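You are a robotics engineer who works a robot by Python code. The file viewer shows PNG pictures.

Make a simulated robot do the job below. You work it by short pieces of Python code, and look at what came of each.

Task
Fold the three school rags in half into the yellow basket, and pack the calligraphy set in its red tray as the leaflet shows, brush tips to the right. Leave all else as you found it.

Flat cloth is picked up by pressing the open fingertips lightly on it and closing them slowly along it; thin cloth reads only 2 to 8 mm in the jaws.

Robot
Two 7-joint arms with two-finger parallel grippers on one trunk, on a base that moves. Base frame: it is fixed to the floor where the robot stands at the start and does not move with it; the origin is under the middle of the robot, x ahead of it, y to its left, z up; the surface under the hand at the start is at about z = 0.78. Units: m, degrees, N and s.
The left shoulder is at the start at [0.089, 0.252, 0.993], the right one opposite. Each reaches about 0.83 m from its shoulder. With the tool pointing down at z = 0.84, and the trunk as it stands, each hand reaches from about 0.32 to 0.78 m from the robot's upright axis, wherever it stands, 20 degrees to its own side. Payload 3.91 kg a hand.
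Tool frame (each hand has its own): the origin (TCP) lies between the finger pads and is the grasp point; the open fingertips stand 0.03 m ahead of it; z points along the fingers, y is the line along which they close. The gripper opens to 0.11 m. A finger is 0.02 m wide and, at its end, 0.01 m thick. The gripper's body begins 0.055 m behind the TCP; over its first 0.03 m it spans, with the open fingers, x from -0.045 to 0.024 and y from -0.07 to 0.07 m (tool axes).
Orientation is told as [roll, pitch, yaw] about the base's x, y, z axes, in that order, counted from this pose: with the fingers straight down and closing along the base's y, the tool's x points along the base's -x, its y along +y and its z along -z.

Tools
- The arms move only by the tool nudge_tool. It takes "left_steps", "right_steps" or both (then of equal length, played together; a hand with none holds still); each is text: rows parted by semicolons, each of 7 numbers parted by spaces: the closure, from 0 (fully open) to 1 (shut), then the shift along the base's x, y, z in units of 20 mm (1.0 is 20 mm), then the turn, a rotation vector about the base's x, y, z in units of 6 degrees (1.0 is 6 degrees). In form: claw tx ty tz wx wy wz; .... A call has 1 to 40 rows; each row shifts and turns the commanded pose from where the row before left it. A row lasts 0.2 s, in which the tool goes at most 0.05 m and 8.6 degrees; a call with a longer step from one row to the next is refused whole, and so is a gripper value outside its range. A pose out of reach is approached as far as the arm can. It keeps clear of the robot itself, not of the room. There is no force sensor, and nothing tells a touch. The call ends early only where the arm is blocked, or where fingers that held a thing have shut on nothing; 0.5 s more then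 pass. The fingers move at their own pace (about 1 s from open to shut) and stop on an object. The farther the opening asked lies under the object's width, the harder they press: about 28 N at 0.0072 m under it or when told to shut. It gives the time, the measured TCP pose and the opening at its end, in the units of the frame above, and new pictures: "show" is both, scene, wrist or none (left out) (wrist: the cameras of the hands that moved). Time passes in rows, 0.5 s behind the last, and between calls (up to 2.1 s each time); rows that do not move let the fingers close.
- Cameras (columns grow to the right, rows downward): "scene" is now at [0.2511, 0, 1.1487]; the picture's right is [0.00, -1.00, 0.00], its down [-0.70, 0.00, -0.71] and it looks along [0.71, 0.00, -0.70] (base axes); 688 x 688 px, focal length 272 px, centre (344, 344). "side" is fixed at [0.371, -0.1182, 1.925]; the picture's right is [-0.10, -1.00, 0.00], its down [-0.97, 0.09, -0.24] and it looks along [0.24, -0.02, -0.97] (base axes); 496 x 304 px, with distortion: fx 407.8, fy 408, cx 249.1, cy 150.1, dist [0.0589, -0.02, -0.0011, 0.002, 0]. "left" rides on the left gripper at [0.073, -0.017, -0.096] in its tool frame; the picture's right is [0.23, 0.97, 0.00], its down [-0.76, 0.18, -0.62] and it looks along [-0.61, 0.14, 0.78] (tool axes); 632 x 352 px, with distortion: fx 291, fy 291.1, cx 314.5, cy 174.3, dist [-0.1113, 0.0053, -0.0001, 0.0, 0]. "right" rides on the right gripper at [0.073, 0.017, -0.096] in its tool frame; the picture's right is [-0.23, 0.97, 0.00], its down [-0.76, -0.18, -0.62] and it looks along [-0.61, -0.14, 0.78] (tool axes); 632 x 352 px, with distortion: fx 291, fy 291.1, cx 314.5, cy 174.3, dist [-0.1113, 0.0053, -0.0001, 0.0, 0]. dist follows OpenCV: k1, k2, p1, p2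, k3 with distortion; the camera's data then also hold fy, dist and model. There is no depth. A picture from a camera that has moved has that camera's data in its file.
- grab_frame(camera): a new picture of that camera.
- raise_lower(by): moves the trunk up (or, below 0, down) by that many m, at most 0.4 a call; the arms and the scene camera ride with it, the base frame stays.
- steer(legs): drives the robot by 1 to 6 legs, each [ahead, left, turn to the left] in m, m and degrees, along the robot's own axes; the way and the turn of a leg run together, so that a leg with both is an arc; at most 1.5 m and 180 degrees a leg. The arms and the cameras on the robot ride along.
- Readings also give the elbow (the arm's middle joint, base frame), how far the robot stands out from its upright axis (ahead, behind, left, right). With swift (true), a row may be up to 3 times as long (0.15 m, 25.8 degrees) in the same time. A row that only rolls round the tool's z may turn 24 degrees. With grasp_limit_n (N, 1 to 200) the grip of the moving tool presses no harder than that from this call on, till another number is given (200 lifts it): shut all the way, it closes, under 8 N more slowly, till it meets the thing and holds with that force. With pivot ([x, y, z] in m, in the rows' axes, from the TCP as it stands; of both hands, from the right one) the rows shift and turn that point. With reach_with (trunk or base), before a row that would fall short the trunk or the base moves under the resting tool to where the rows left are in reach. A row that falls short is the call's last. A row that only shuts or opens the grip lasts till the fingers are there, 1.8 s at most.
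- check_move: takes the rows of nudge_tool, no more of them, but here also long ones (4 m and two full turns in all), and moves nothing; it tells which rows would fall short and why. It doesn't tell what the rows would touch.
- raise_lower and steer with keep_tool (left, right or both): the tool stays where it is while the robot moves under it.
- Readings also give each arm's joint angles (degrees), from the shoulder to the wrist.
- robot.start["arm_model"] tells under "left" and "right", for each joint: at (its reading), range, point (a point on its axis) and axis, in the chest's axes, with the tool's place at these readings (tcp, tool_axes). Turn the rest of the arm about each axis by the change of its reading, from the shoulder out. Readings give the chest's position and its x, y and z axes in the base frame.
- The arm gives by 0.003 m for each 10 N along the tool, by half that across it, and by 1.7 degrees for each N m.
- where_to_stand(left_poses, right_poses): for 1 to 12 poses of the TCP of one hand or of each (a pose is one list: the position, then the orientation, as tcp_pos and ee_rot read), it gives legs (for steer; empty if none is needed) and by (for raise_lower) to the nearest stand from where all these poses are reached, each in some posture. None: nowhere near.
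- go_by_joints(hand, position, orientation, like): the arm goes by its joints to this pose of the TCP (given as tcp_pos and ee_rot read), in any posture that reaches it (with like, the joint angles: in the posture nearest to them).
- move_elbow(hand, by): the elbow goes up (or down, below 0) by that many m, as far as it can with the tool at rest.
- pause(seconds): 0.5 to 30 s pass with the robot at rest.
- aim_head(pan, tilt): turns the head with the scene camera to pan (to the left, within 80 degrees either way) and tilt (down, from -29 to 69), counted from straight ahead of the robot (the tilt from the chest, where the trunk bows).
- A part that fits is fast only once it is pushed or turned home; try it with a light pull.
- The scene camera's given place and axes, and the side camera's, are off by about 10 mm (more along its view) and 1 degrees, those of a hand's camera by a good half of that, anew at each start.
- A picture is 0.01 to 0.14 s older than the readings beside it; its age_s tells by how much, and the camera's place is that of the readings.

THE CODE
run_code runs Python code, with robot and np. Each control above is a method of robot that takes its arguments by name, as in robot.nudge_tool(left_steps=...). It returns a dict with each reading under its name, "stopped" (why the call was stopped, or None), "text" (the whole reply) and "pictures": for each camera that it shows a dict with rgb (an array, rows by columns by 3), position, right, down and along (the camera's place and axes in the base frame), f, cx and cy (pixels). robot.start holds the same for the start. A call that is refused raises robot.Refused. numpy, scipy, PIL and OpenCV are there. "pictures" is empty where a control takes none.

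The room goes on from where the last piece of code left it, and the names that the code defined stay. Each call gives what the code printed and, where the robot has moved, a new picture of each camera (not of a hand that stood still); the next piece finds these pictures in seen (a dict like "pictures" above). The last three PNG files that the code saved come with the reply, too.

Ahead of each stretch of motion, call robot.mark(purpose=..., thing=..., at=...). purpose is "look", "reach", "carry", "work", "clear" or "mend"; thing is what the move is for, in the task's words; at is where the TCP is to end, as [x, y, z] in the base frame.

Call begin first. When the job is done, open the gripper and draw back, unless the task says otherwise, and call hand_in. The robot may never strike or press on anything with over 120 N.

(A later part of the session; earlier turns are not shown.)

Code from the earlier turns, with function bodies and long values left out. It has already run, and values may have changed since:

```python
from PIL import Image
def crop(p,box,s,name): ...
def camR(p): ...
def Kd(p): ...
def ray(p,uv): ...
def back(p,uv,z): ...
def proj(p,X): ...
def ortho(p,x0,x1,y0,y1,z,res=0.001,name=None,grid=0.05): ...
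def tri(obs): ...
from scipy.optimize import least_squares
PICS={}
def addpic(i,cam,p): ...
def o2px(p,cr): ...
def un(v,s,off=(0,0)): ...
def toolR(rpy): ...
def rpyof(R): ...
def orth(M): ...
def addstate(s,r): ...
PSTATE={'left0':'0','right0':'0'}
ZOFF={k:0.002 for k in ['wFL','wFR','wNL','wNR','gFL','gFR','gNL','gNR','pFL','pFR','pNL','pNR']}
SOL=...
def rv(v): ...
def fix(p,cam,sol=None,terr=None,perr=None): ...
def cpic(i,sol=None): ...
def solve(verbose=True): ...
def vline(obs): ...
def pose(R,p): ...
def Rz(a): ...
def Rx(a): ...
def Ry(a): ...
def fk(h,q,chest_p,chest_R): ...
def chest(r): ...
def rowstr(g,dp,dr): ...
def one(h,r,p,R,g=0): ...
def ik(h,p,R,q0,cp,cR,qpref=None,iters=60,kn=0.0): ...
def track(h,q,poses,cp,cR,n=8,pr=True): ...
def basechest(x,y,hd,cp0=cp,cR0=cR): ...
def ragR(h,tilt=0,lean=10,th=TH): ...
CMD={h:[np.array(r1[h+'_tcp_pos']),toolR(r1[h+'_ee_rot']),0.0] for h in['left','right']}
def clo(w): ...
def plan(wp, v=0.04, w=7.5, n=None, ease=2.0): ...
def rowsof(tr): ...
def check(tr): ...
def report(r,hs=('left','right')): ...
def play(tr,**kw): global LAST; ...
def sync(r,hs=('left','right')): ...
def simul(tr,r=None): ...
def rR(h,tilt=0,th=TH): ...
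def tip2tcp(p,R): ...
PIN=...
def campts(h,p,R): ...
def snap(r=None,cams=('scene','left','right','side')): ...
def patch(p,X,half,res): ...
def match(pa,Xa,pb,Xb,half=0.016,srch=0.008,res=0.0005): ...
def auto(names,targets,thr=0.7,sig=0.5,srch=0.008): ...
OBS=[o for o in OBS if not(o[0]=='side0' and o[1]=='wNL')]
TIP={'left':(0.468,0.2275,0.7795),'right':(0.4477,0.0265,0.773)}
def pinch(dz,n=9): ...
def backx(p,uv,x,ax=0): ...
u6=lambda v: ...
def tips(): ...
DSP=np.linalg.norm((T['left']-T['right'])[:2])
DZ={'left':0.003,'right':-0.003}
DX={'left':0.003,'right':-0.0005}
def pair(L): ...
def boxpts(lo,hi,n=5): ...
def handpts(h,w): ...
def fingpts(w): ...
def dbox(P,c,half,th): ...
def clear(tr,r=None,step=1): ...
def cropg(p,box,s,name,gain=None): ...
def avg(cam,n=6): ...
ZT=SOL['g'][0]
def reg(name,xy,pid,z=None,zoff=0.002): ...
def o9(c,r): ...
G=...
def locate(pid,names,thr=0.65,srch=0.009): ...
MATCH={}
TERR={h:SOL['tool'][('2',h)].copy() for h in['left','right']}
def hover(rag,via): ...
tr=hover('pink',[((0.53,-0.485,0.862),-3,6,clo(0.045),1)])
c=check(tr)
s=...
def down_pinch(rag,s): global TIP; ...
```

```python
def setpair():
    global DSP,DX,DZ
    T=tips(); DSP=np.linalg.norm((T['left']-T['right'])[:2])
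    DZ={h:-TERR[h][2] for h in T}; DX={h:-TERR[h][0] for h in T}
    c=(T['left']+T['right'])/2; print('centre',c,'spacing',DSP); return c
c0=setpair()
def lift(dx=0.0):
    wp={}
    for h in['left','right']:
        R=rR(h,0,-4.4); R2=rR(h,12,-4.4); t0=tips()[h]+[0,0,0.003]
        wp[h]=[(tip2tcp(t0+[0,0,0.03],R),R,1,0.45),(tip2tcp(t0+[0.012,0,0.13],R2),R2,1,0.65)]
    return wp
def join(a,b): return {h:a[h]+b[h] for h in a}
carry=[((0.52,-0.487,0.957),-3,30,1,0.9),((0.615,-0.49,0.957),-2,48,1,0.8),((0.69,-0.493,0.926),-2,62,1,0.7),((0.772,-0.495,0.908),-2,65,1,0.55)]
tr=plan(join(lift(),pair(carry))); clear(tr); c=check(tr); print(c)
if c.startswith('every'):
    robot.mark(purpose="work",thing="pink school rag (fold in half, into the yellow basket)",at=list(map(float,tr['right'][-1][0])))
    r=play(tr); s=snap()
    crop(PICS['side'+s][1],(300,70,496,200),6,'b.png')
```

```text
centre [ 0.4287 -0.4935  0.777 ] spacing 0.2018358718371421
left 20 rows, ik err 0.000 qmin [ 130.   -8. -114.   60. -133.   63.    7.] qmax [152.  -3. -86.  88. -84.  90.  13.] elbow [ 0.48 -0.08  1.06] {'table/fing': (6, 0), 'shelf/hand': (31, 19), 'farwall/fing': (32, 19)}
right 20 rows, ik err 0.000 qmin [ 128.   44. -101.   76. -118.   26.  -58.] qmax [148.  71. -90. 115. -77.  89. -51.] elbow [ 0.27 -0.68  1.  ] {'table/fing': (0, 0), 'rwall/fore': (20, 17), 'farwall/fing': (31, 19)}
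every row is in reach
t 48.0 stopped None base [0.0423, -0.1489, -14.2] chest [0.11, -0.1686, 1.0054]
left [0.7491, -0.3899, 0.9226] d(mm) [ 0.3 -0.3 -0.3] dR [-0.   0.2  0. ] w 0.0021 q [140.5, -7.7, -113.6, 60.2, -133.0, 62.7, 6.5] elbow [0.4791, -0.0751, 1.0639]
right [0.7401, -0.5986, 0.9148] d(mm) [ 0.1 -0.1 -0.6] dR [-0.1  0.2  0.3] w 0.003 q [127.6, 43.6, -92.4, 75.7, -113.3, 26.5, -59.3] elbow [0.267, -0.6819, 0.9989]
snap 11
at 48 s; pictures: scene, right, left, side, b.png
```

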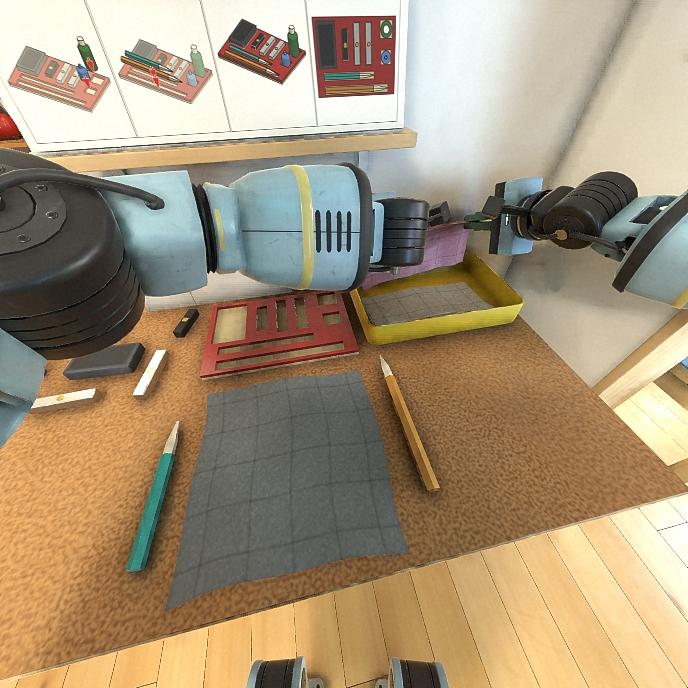

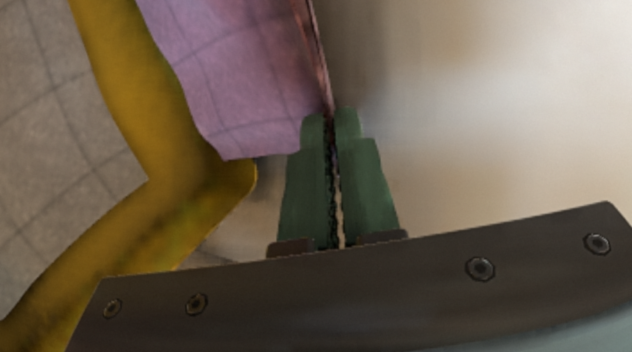

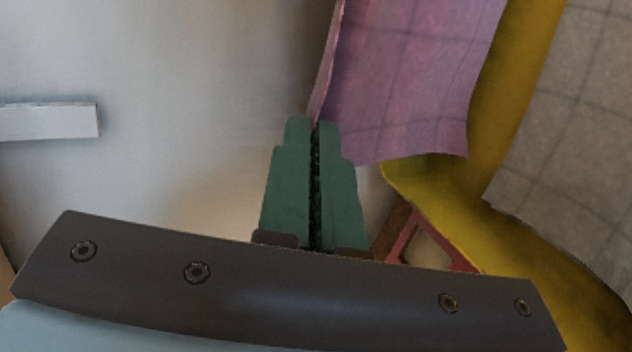

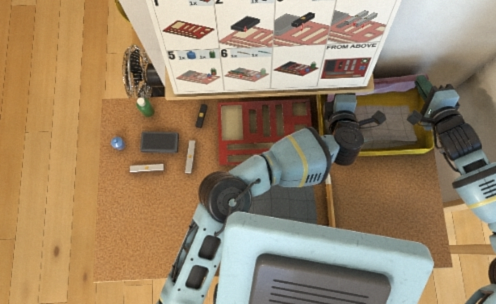

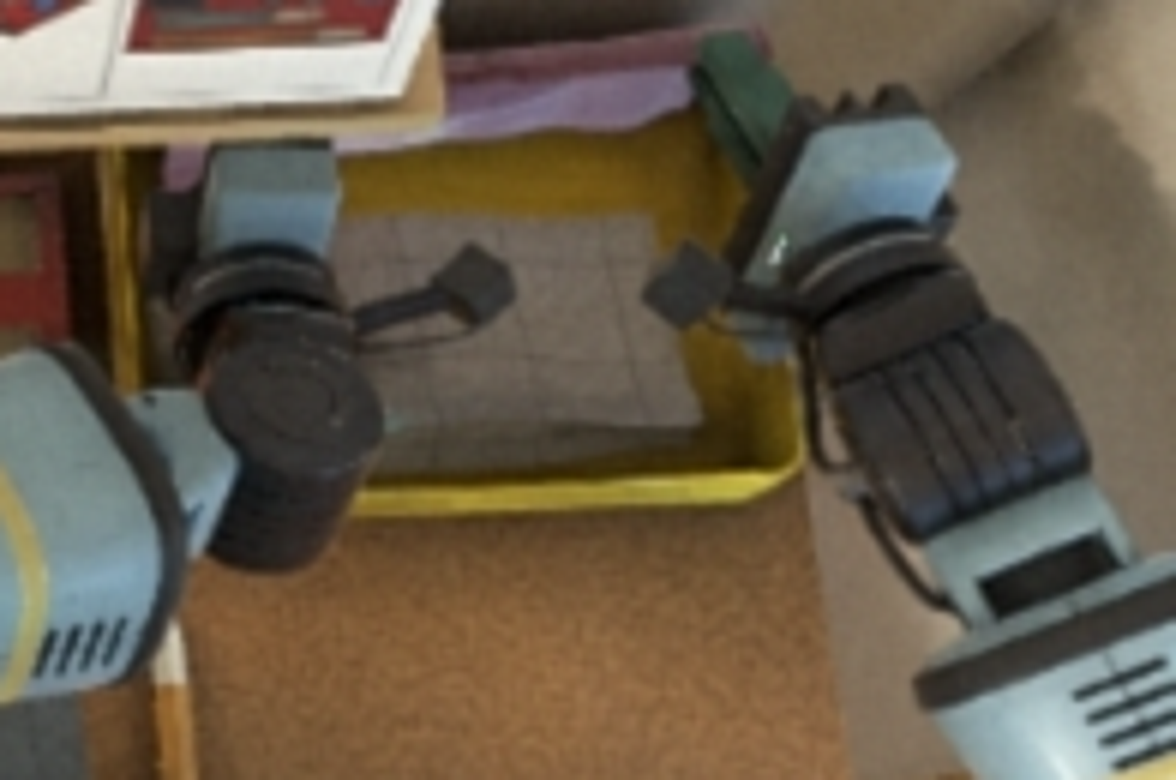

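```python
lay=[((0.748,-0.494,0.884),-2,55,1,0.35),((0.70,-0.493,0.84),-2,36,1,0.55),((0.655,-0.492,0.803),-2,16,1,0.55)]
tr=plan(pair(lay)); clear(tr); c=check(tr); print(c)
if c.startswith('every'):
    robot.mark(purpose="carry",thing="pink school rag into the yellow basket",at=list(map(float,tr['right'][-1][0])))
    r=play(tr)
    s=snap()
    cropg(PICS['left'+s][1],(100,0,400,200),4,'a.png')
    cropg(PICS['right'+s][1],(250,0,550,200),4,'b.png')
```

```text
left 15 rows, ik err 0.000 qmin [ 132.   -7. -113.   53. -133.   63.  -17.] qmax [141.  -6. -97.  62. -94.  76.   6.] elbow [ 0.49 -0.08  1.02] {'shelf/hand': (31, 0), 'farwall/fing': (33, 0), 'rimL/fing': (30, 14), 'rimN/hand': (39, 8), 'rimL/hand': (39, 9), 'table/fing': (24, 14), 'rimN/fing': (27, 14), 'shelf/wrist': (35, 14)}
right 15 rows, ik err 0.000 qmin [ 128.   40.  -98.   69. -113.   27.  -75.] qmax [132.  44. -92.  77. -82.  70. -59.] elbow [ 0.28 -0.67  1.02] {'farwall/fing': (32, 0), 'rwall/fore': (21, 0), 'rimR/hand': (31, 8), 'rimN/hand': (31, 8), 'rimR/fing': (34, 14), 'table/fing': (17, 14), 'rimN/fing': (24, 14)}
every row is in reach
t 51.9 stopped None base [0.0423, -0.1489, -14.2] chest [0.1104, -0.1688, 1.0047]
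left [0.6505, -0.3874, 0.8334] d(mm) [-0.1 -0.2 -0.5] dR [ 0.   0.2 -0.2] w 0.0021 q [131.8, -7.1, -96.3, 53.0, -94.3, 76.4, -17.6] elbow [0.4859, -0.076, 1.022]
right [0.6422, -0.5967, 0.8262] d(mm) [ 0.4 -0.5 -0.2] dR [ 0.1 -0.1 -0. ] w 0.003 q [131.8, 39.6, -97.7, 68.8, -82.1, 70.4, -74.7] elbow [0.2852, -0.667, 1.016]
snap 12
at 52 s; pictures: scene, right, left, side, a.png, b.png
```

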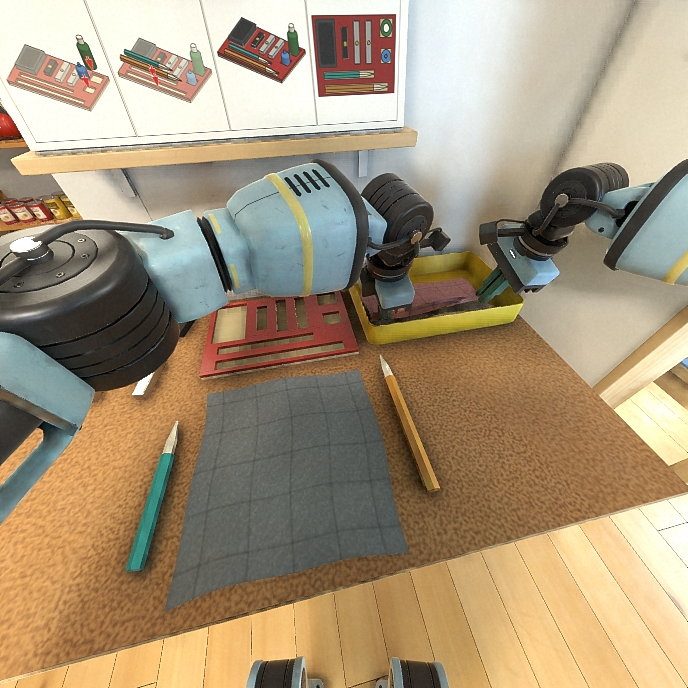

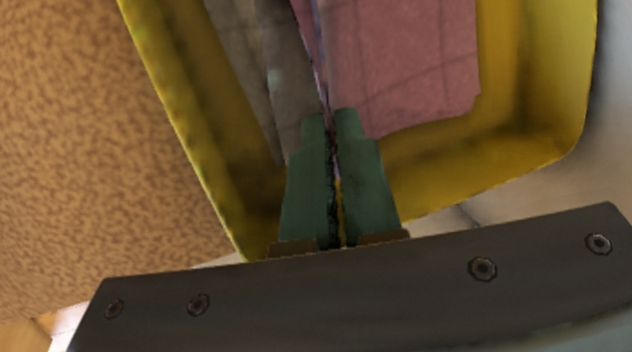

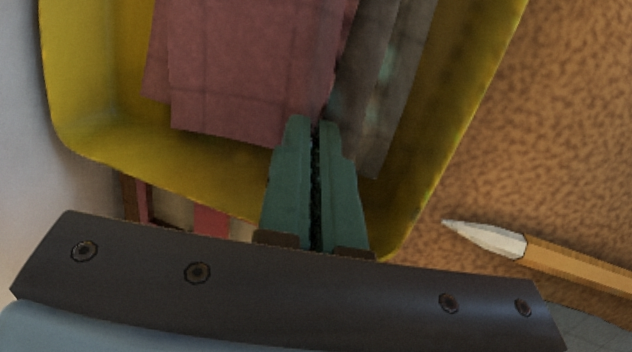

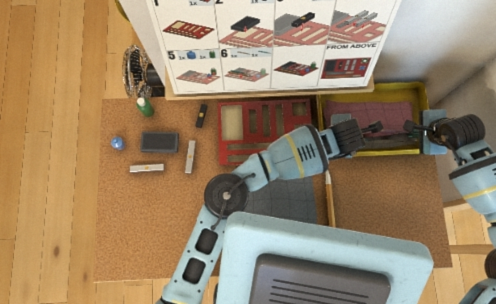

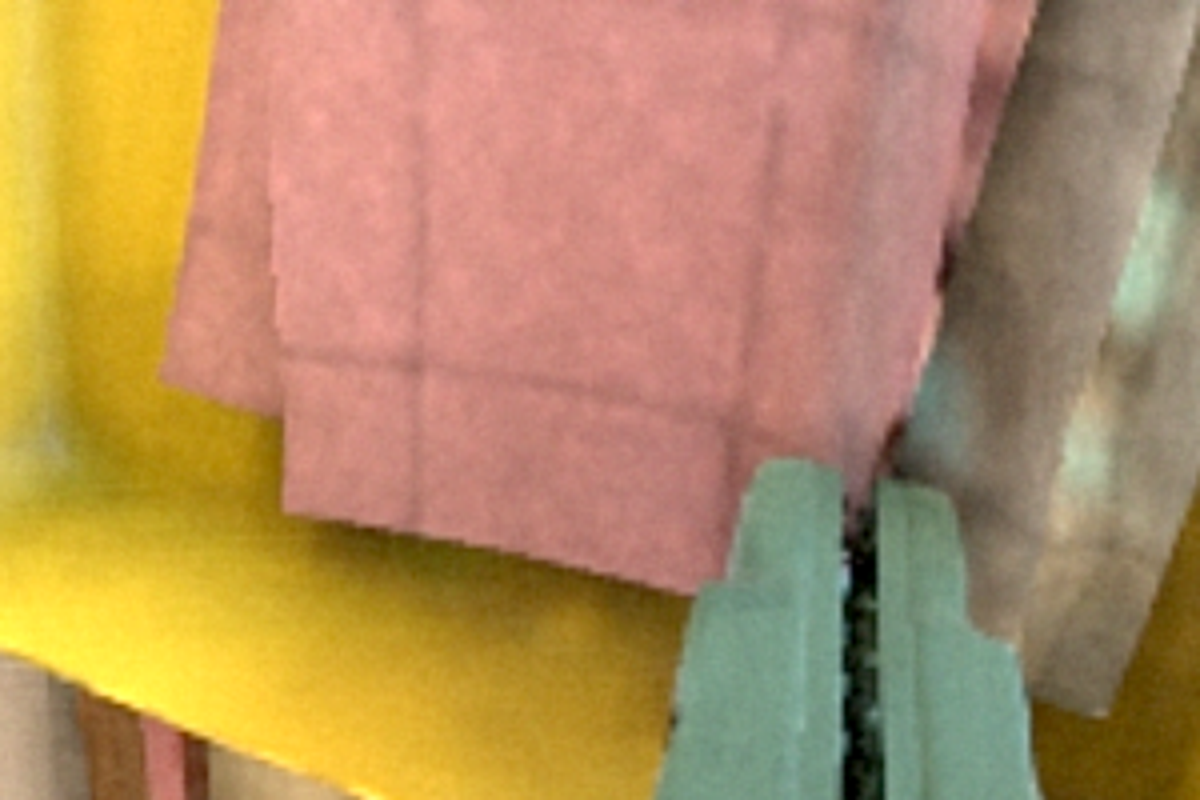

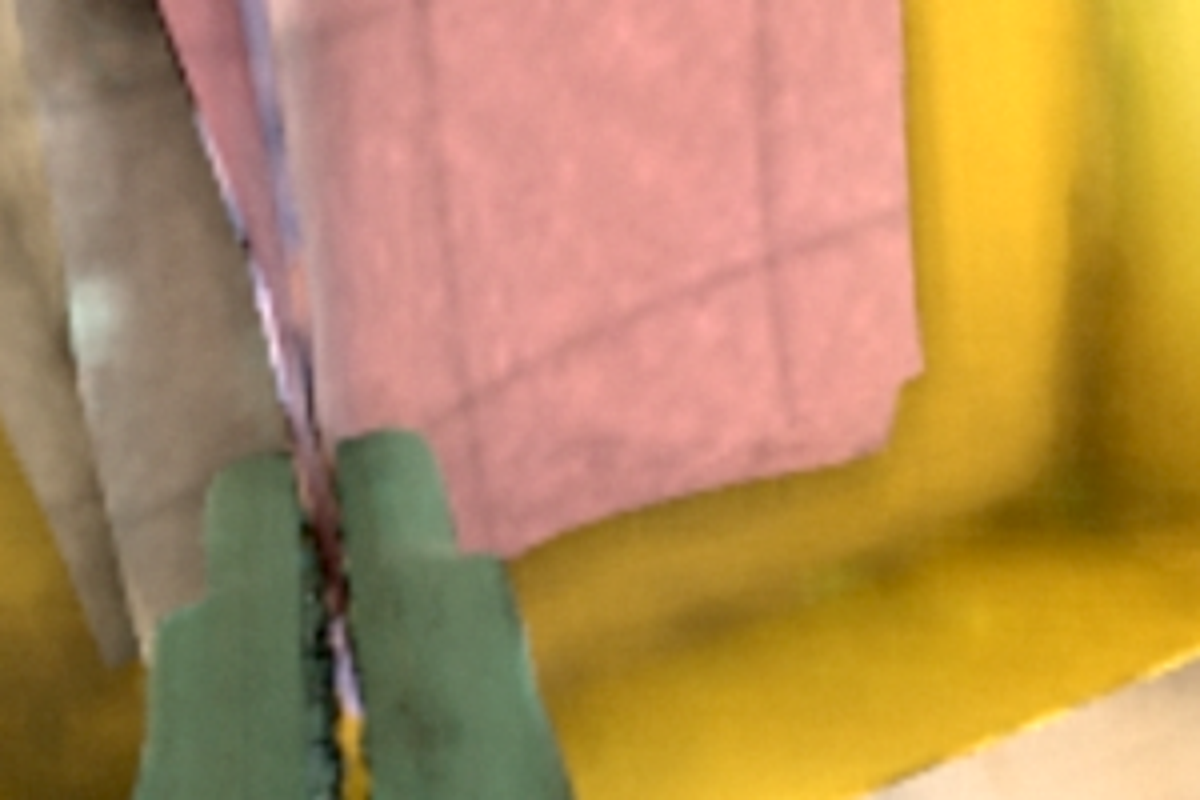

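```python
SOL['tool'][(s,'left')]=TERR['left']; SOL['tool'][(s,'right')]=TERR['right']
L=cpic('left'+s); Rr=cpic('right'+s)
print('left lower',back(L,un((162,382),4,(100,0)),0.782),'upper',back(L,un((284,513),4,(100,0)),0.786))
print('right upper',back(Rr,un((922,373),4,(250,0)),0.785),'lower',back(Rr,un((886,448),4,(250,0)),0.783))
a=ortho(cpic('side'+s),0.58,0.82,-0.67,-0.33,0.784,0.0003,None,0.02)
Image.fromarray(np.clip(a*1.6,0,255).astype(np.uint8)).save('a.png')
```

```text
left lower [ 0.7751 -0.3744  0.782 ] upper [ 0.7491 -0.36    0.786 ]
right upper [ 0.7495 -0.6109  0.785 ] lower [ 0.7444 -0.6221  0.783 ]
at 52 s; pictures: a.png
```

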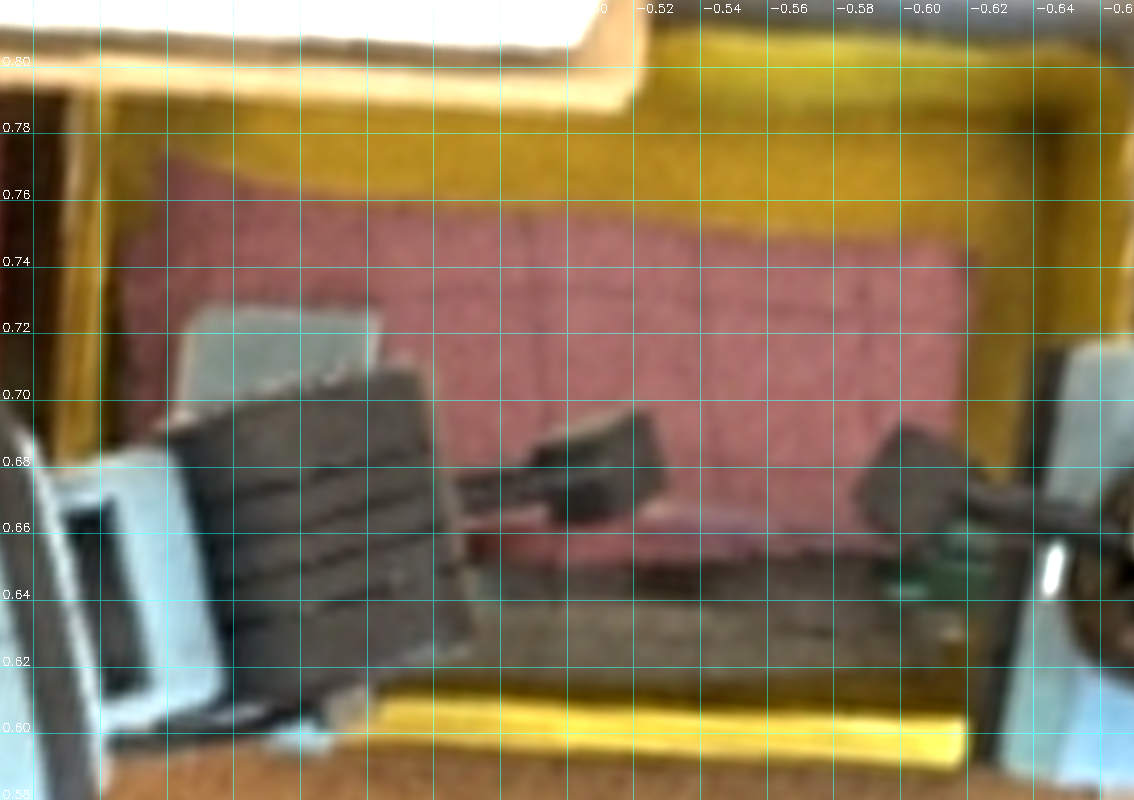

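```python
g=clo(0.022)
rel=[((0.652,-0.492,0.828),-2,16,g,0.5),((0.625,-0.475,0.872),-2,14,clo(0.03),0.9),((0.52,-0.33,0.865),-3,6,clo(0.04),1)]
wp=pair(rel)
W3=0.044
for h in wp:
    R=rR(h,0,-4.5); x,y=PIN['gray'][h]
    wp[h].append((tip2tcp(np.array([x,y,0.81])-TERR[h][:3],R),R,clo(W3),0.8))
CG={h:CMD[h][2] for h in CMD}
for h in CMD: CMD[h][2]=g
tr=plan(wp)
for h in CMD: CMD[h][2]=CG[h]
clear(tr); c=check(tr); print(c)
if c.startswith('every'):
    robot.mark(purpose="clear",thing="pink school rag",at=list(map(float,tr['right'][3][0])))
    r=play({h:[(CMD[h][0],CMD[h][1],g)] for h in CMD})
    robot.mark(purpose="reach",thing="gray school rag",at=[0.4335,-0.287,0.807])
    r=play(tr); s=snap()
    for h in['left','right']: locate(h+s,[n for n in SOL['pts'] if n[0]=='g'])
    a=ortho(cpic('side'+s),0.58,0.82,-0.67,-0.33,0.784,0.0003,None,0.02)
    Image.fromarray(np.clip(a*1.4,0,255).astype(np.uint8)).save('a.png')
```

```text
left 15 rows, ik err 0.000 qmin [132.  -7. -96.  53. -94.  77. -17.] qmax [139.  51. -89. 136. -81.  86.   6.] elbow [0.47 0.25 1.03] {'shelf/wrist': (30, 1), 'rimN/fing': (17, 0), 'rimL/fing': (30, 0), 'table/fing': (25, 0), 'shelf/hand': (39, 3)}
right 15 rows, ik err 0.000 qmin [132.  25. -99.  69. -82.  71. -75.] qmax [143.  44. -97. 118. -77.  81.  -8.] elbow [ 0.33 -0.6   1.06] {'rwall/fore': (25, 1), 'rimN/hand': (40, 0), 'rimN/fing': (14, 0), 'rimR/fing': (34, 0), 'table/fing': (18, 0)}
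every row is in reach
t 52.4 stopped None base [0.0423, -0.1489, -14.2] chest [0.1105, -0.1688, 1.0046]
left [0.6507, -0.3874, 0.8334] d(mm) [ 0.1 -0.2 -0.5] dR [ 0.   0.2 -0.2] w 0.0222 q [131.8, -7.1, -96.2, 52.9, -94.3, 76.4, -17.7] elbow [0.4859, -0.076, 1.022]
right [0.6422, -0.5968, 0.8261] d(mm) [ 0.4 -0.6 -0.3] dR [ 0.1 -0.1 -0. ] w 0.0222 q [131.8, 39.6, -97.7, 68.8, -82.1, 70.4, -74.7] elbow [0.2839, -0.6679, 1.016]
t 55.9 stopped None base [0.0423, -0.1489, -14.2] chest [0.1101, -0.1686, 1.0055]
left [0.4497, -0.081, 0.8415] d(mm) [-0.2 -0.1 -0.5] dR [-0.  -0.2 -0.4] w 0.042 q [135.3, 51.4, -92.1, 136.0, -83.0, 82.5, 3.7] elbow [0.4669, 0.2501, 1.0291]
right [0.4321, -0.2878, 0.8339] d(mm) [ 0.2  0.4 -0.6] dR [0.1 0.1 0.1] w 0.042 q [140.5, 24.8, -99.9, 117.9, -78.9, 73.7, -8.8] elbow [0.3331, -0.6008, 1.0669]
snap 13
left13 6 pts rms 0.38 err mm [-4.5  1.1 -2.4] sd [0.4 0.3 0.4] deg [ 0.02 -0.01  0.04]
right13 6 pts rms 0.53 err mm [ 0.1 -0.   3.4] sd [0.4 0.3 0.4] deg [-0.03  0.06 -0.02]
at 56 s; pictures: scene, right, left, side, a.png
```

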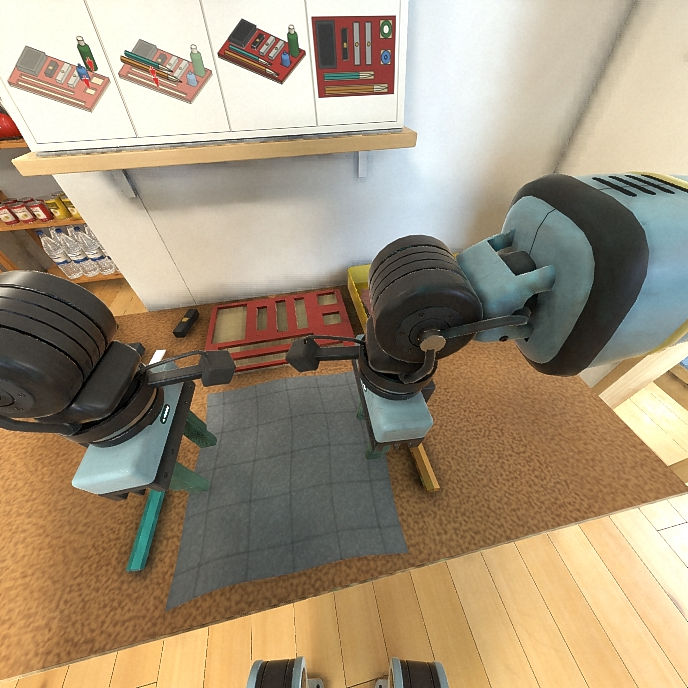

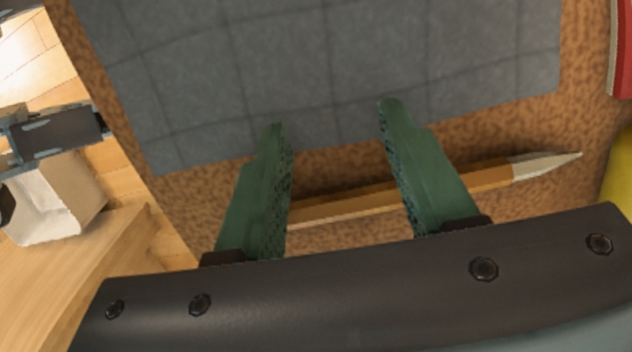

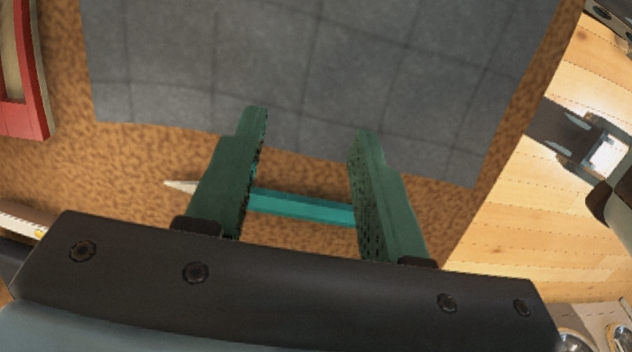

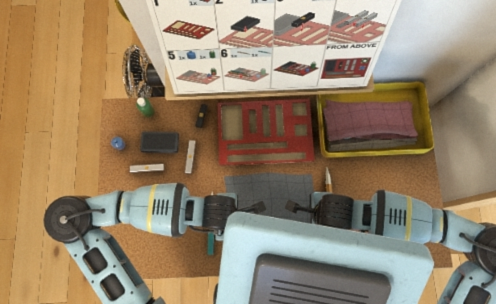

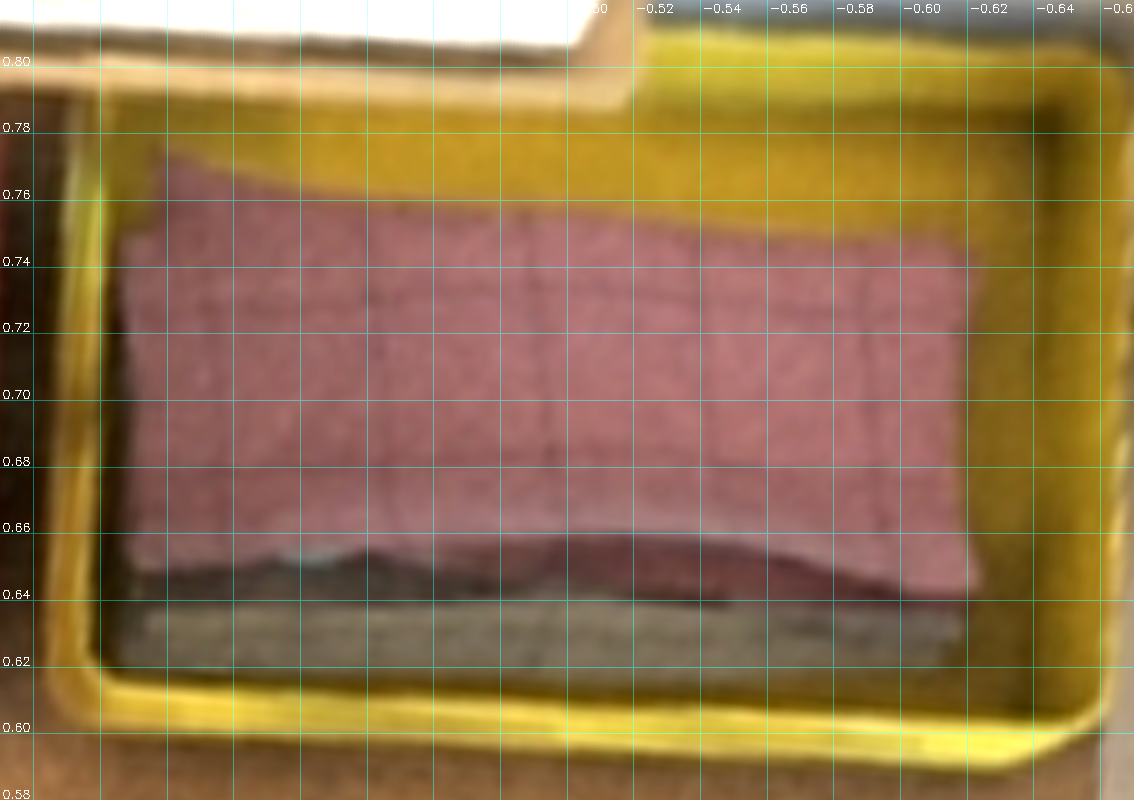

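```python
def pinch(dz,n=5):
    tr={}
    for h in['left','right']:
        p,R,g=CMD[h]
        tr[h]=[(p+[0,0,dz[h]],R,g+(1-g)*(i+1)/n) for i in range(n)]
    return play(tr)
r=down_pinch('gray',s)
s=snap()
cropg(PICS['left'+s][1],(80,0,520,220),3,'a.png')
cropg(PICS['right'+s][1],(120,0,580,220),3,'b.png')
cropg(PICS['scene'+s][1],(140,350,440,620),4,'c.png')
```

```text
t 57.2 stopped None base [0.0422, -0.1489, -14.2] chest [0.1094, -0.1685, 1.0049]
left [0.4542, -0.0793, 0.8133] d(mm) [-0.1  0.1  3.4] dR [ 0.1 -0.4  0.1] w 0.0441 q [131.7, 51.8, -94.3, 135.8, -88.3, 80.8, 3.7] elbow [0.4678, 0.252, 1.0129]
right [0.4335, -0.2869, 0.8077] d(mm) [0.4 0.2 3.5] dR [0.1 0.2 0. ] w 0.042 q [138.6, 24.1, -102.6, 117.5, -81.9, 71.2, -8.5] elbow [0.3378, -0.598, 1.055]
t 58.8 stopped stopped in row 2 (right hand): the held thing left the tool; the commanded pose is now the measured one base [0.0423, -0.1489, -14.2] chest [0.1099, -0.1688, 1.0049]
left [0.4559, -0.0797, 0.8136] d(mm) [ 1.6 -0.3  3.7] dR [ 0.2 -0.4 -0.3] w 0.0249 q [131.7, 51.6, -94.1, 135.5, -88.2, 81.0, 3.2] elbow [0.4689, 0.2509, 1.0128]
right [0.4327, -0.2865, 0.808] d(mm) [-0.4  0.6  3.8] dR [-0.1  0.4  0. ] w 0.0267 q [138.6, 24.0, -102.5, 117.6, -81.7, 71.5, -8.4] elbow [0.339, -0.5981, 1.0551]
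t: 58.8
left_tcp_pos: [0.4559, -0.0797, 0.8136]
left_ee_rot: [-0.4, 6.8, 85.3]
left_grip_width: 0.0249
left_joint angles: [131.7, 51.6, -94.1, 135.5, -88.2, 81.0, 3.2]
left_elbow: [0.4689, 0.2509, 1.0128]
right_tcp_pos: [0.4327, -0.2865, 0.808]
right_ee_rot: [-0.4, 6.9, -94.4]
right_grip_width: 0.0267
right_joint angles: [138.6, 24.0, -102.5, 117.6, -81.7, 71.5, -8.4]
right_elbow: [0.339, -0.5981, 1.0551]
left joints allow a turn about the tool's z of: [170.0, -170.0]
right joints allow a turn about the tool's z of: [200.0, -160.0]
trunk travel left (down, up): [-0.252, 0.262]
robot x, y, heading: [0.0423, -0.1489, -14.2]
stands out: [0.48, 0.32, 0.56, 0.42]
chest position: [0.1099, -0.1688, 1.0049]
chest axes: [[0.7836, -0.1969, -0.5892], [0.2437, 0.9699, 0.0], [0.5714, -0.1436, 0.808]]
head pan, tilt: [-0.1, 48.0]
stopped in row 2 (right hand): the held thing left the tool; the commanded pose is now the measured one
snap 14
at 59 s; pictures: scene, right, left, side, a.png, b.png, c.png
```

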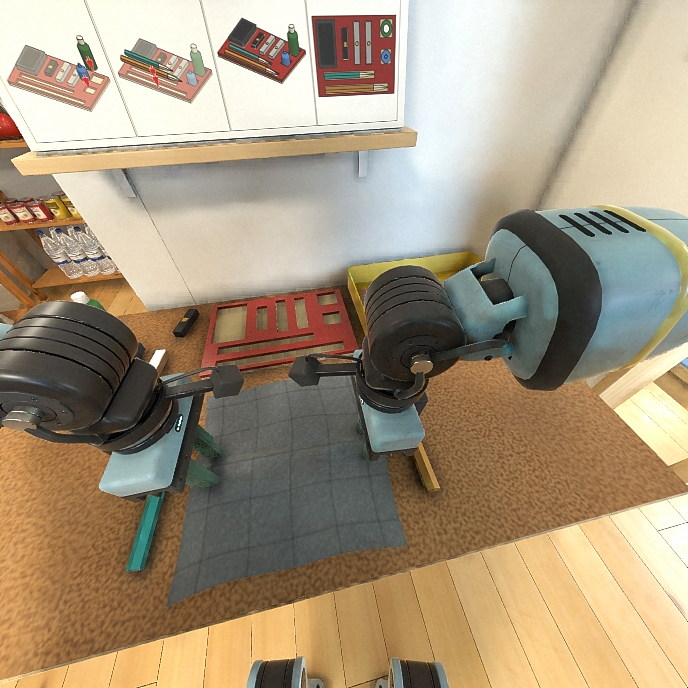

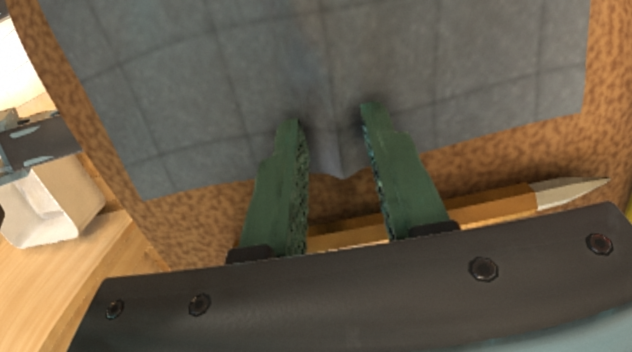

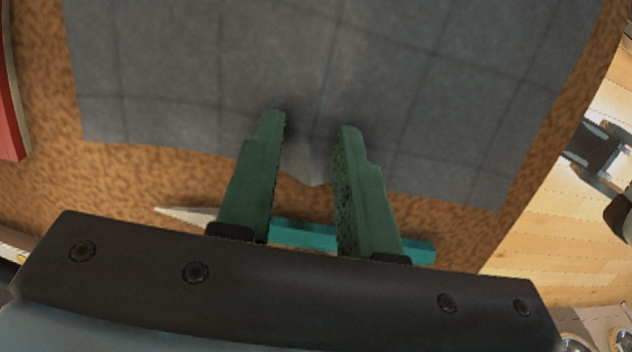

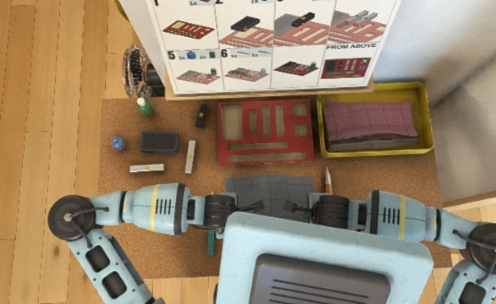

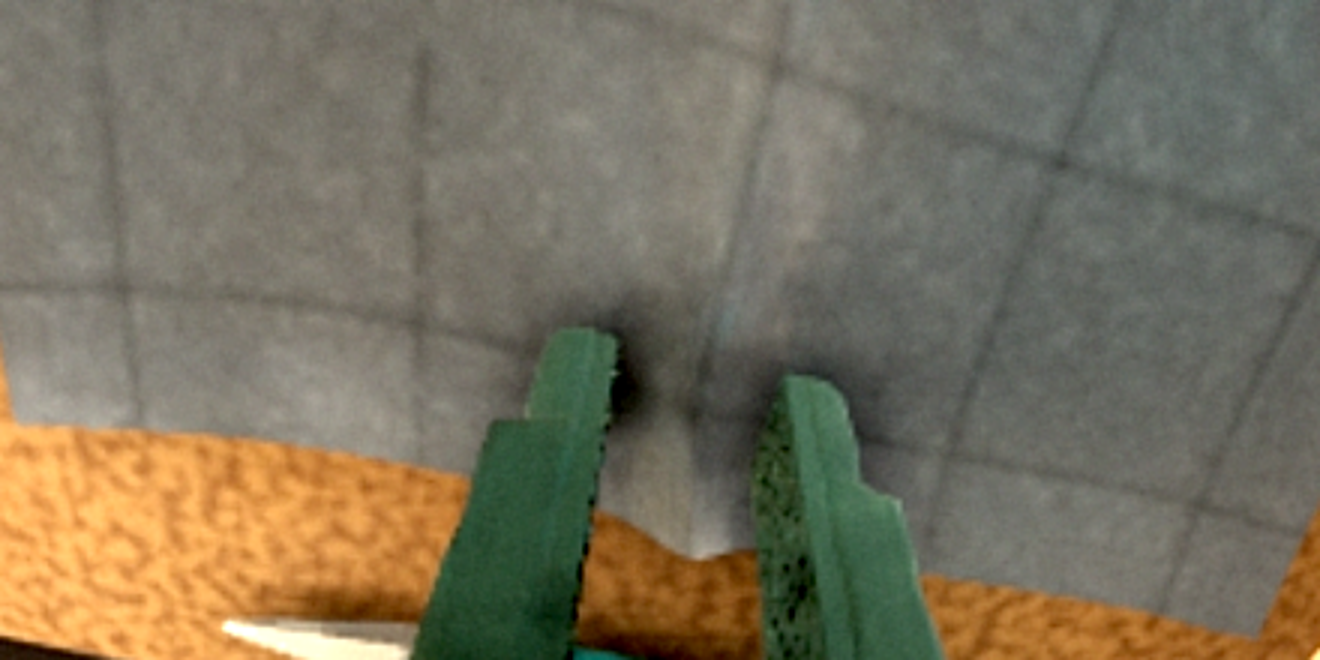

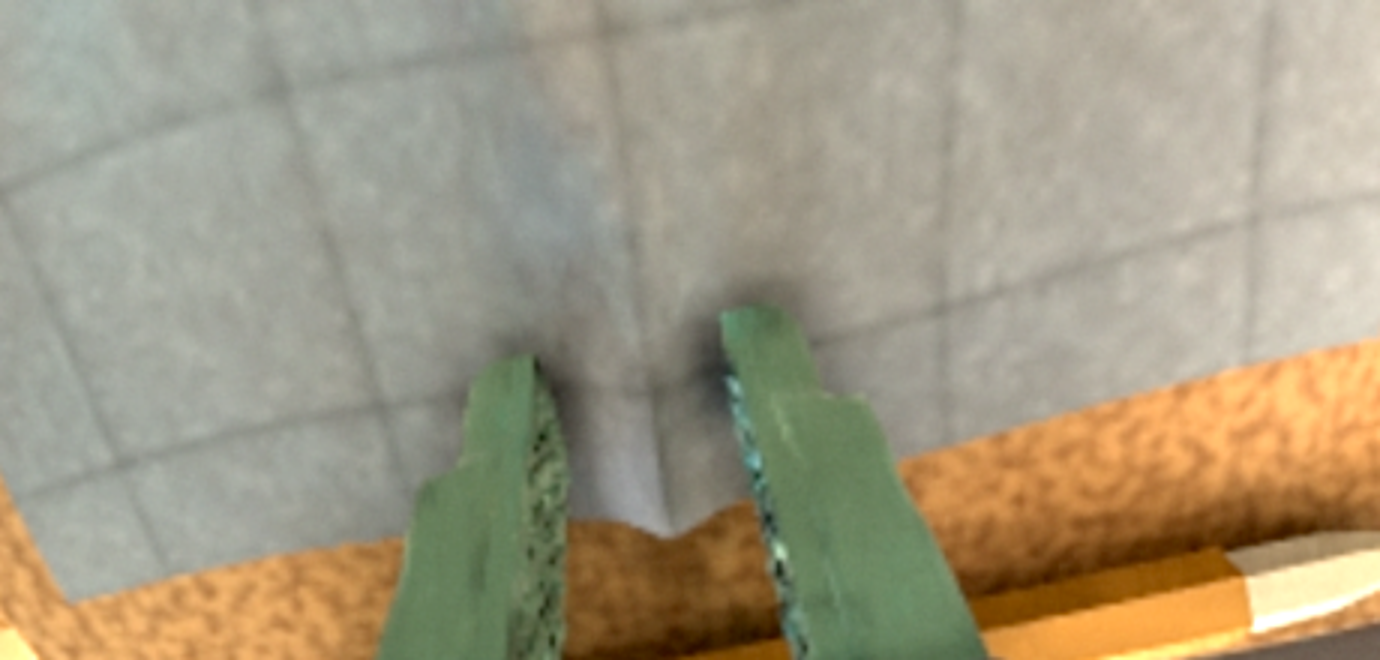

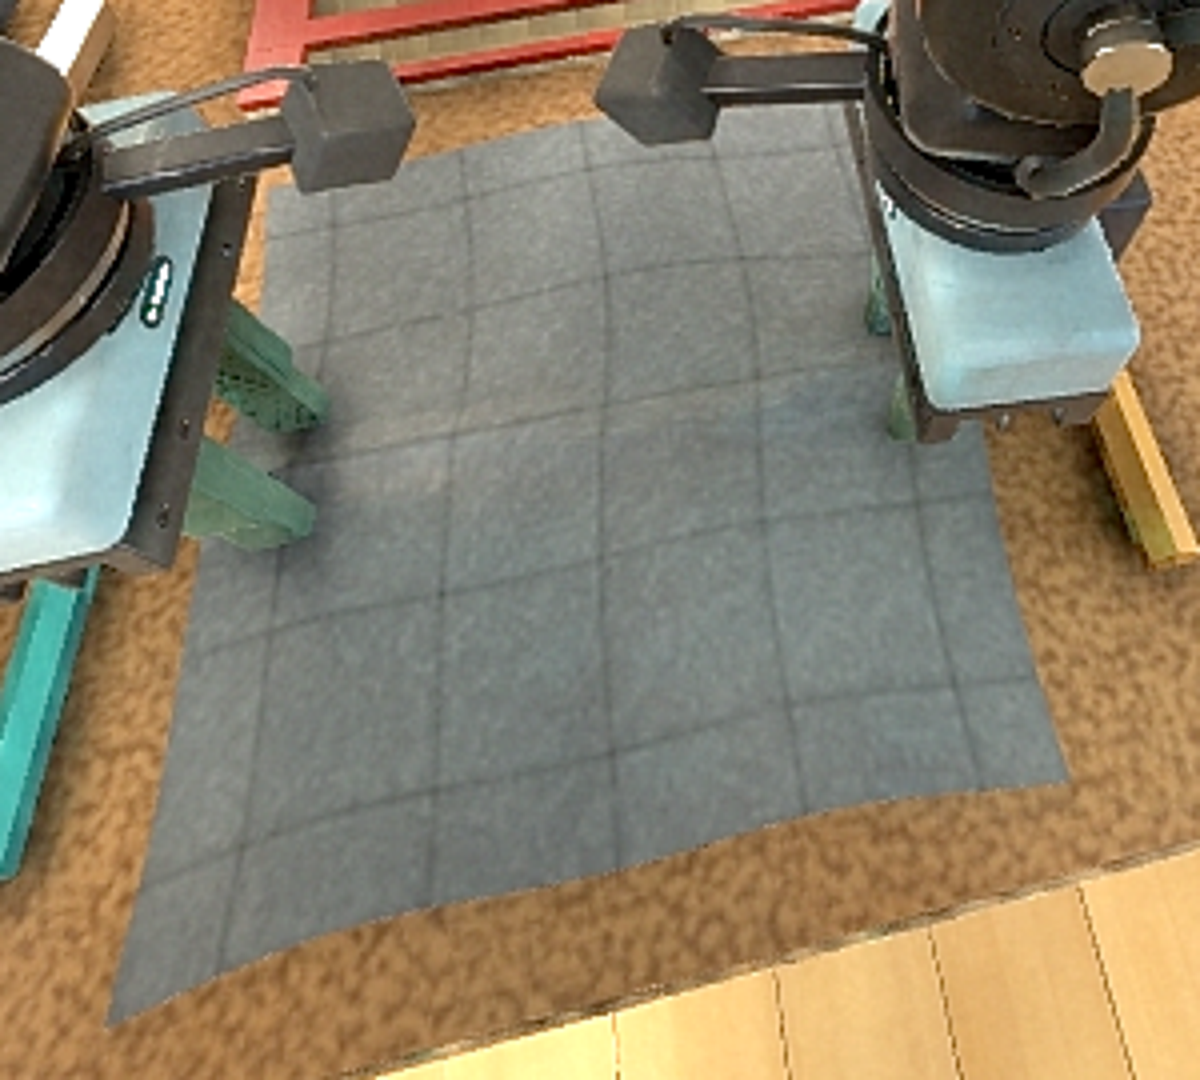

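```python
sync(r)
for h in CMD: CMD[h][2]=clo(r[h+'_grip_width'])
tr={}
for h in CMD:
    p,R,g=CMD[h]; p2=p+[0,0,-0.003]
    tr[h]=[(p2,R,g)]+[(p2,R,g+(1-g)*(i+1)/4) for i in range(4)]
r=play(tr)
s=snap()
cropg(PICS['left'+s][1],(80,0,520,220),3,'a.png')
cropg(PICS['right'+s][1],(120,0,580,220),3,'b.png')
cropg(PICS['scene'+s][1],(140,350,440,620),4,'c.png')
```

```text
t 60.5 stopped None base [0.0423, -0.1489, -14.2] chest [0.1094, -0.1686, 1.005]
left [0.4555, -0.08, 0.8133] d(mm) [-0.4 -0.3  2.7] dR [ 0.1 -0.   0.1] w 0.0021 q [131.5, 51.5, -94.1, 135.5, -88.3, 81.0, 3.4] elbow [0.469, 0.2499, 1.0129]
right [0.432, -0.2864, 0.8077] d(mm) [-0.7  0.1  2.7] dR [-0.  -0.1 -0. ] w 0.0024 q [138.5, 23.9, -102.5, 117.7, -81.8, 71.5, -8.3] elbow [0.339, -0.5981, 1.0551]
snap 15
at 61 s; pictures: scene, right, left, side, a.png, b.png, c.png
```

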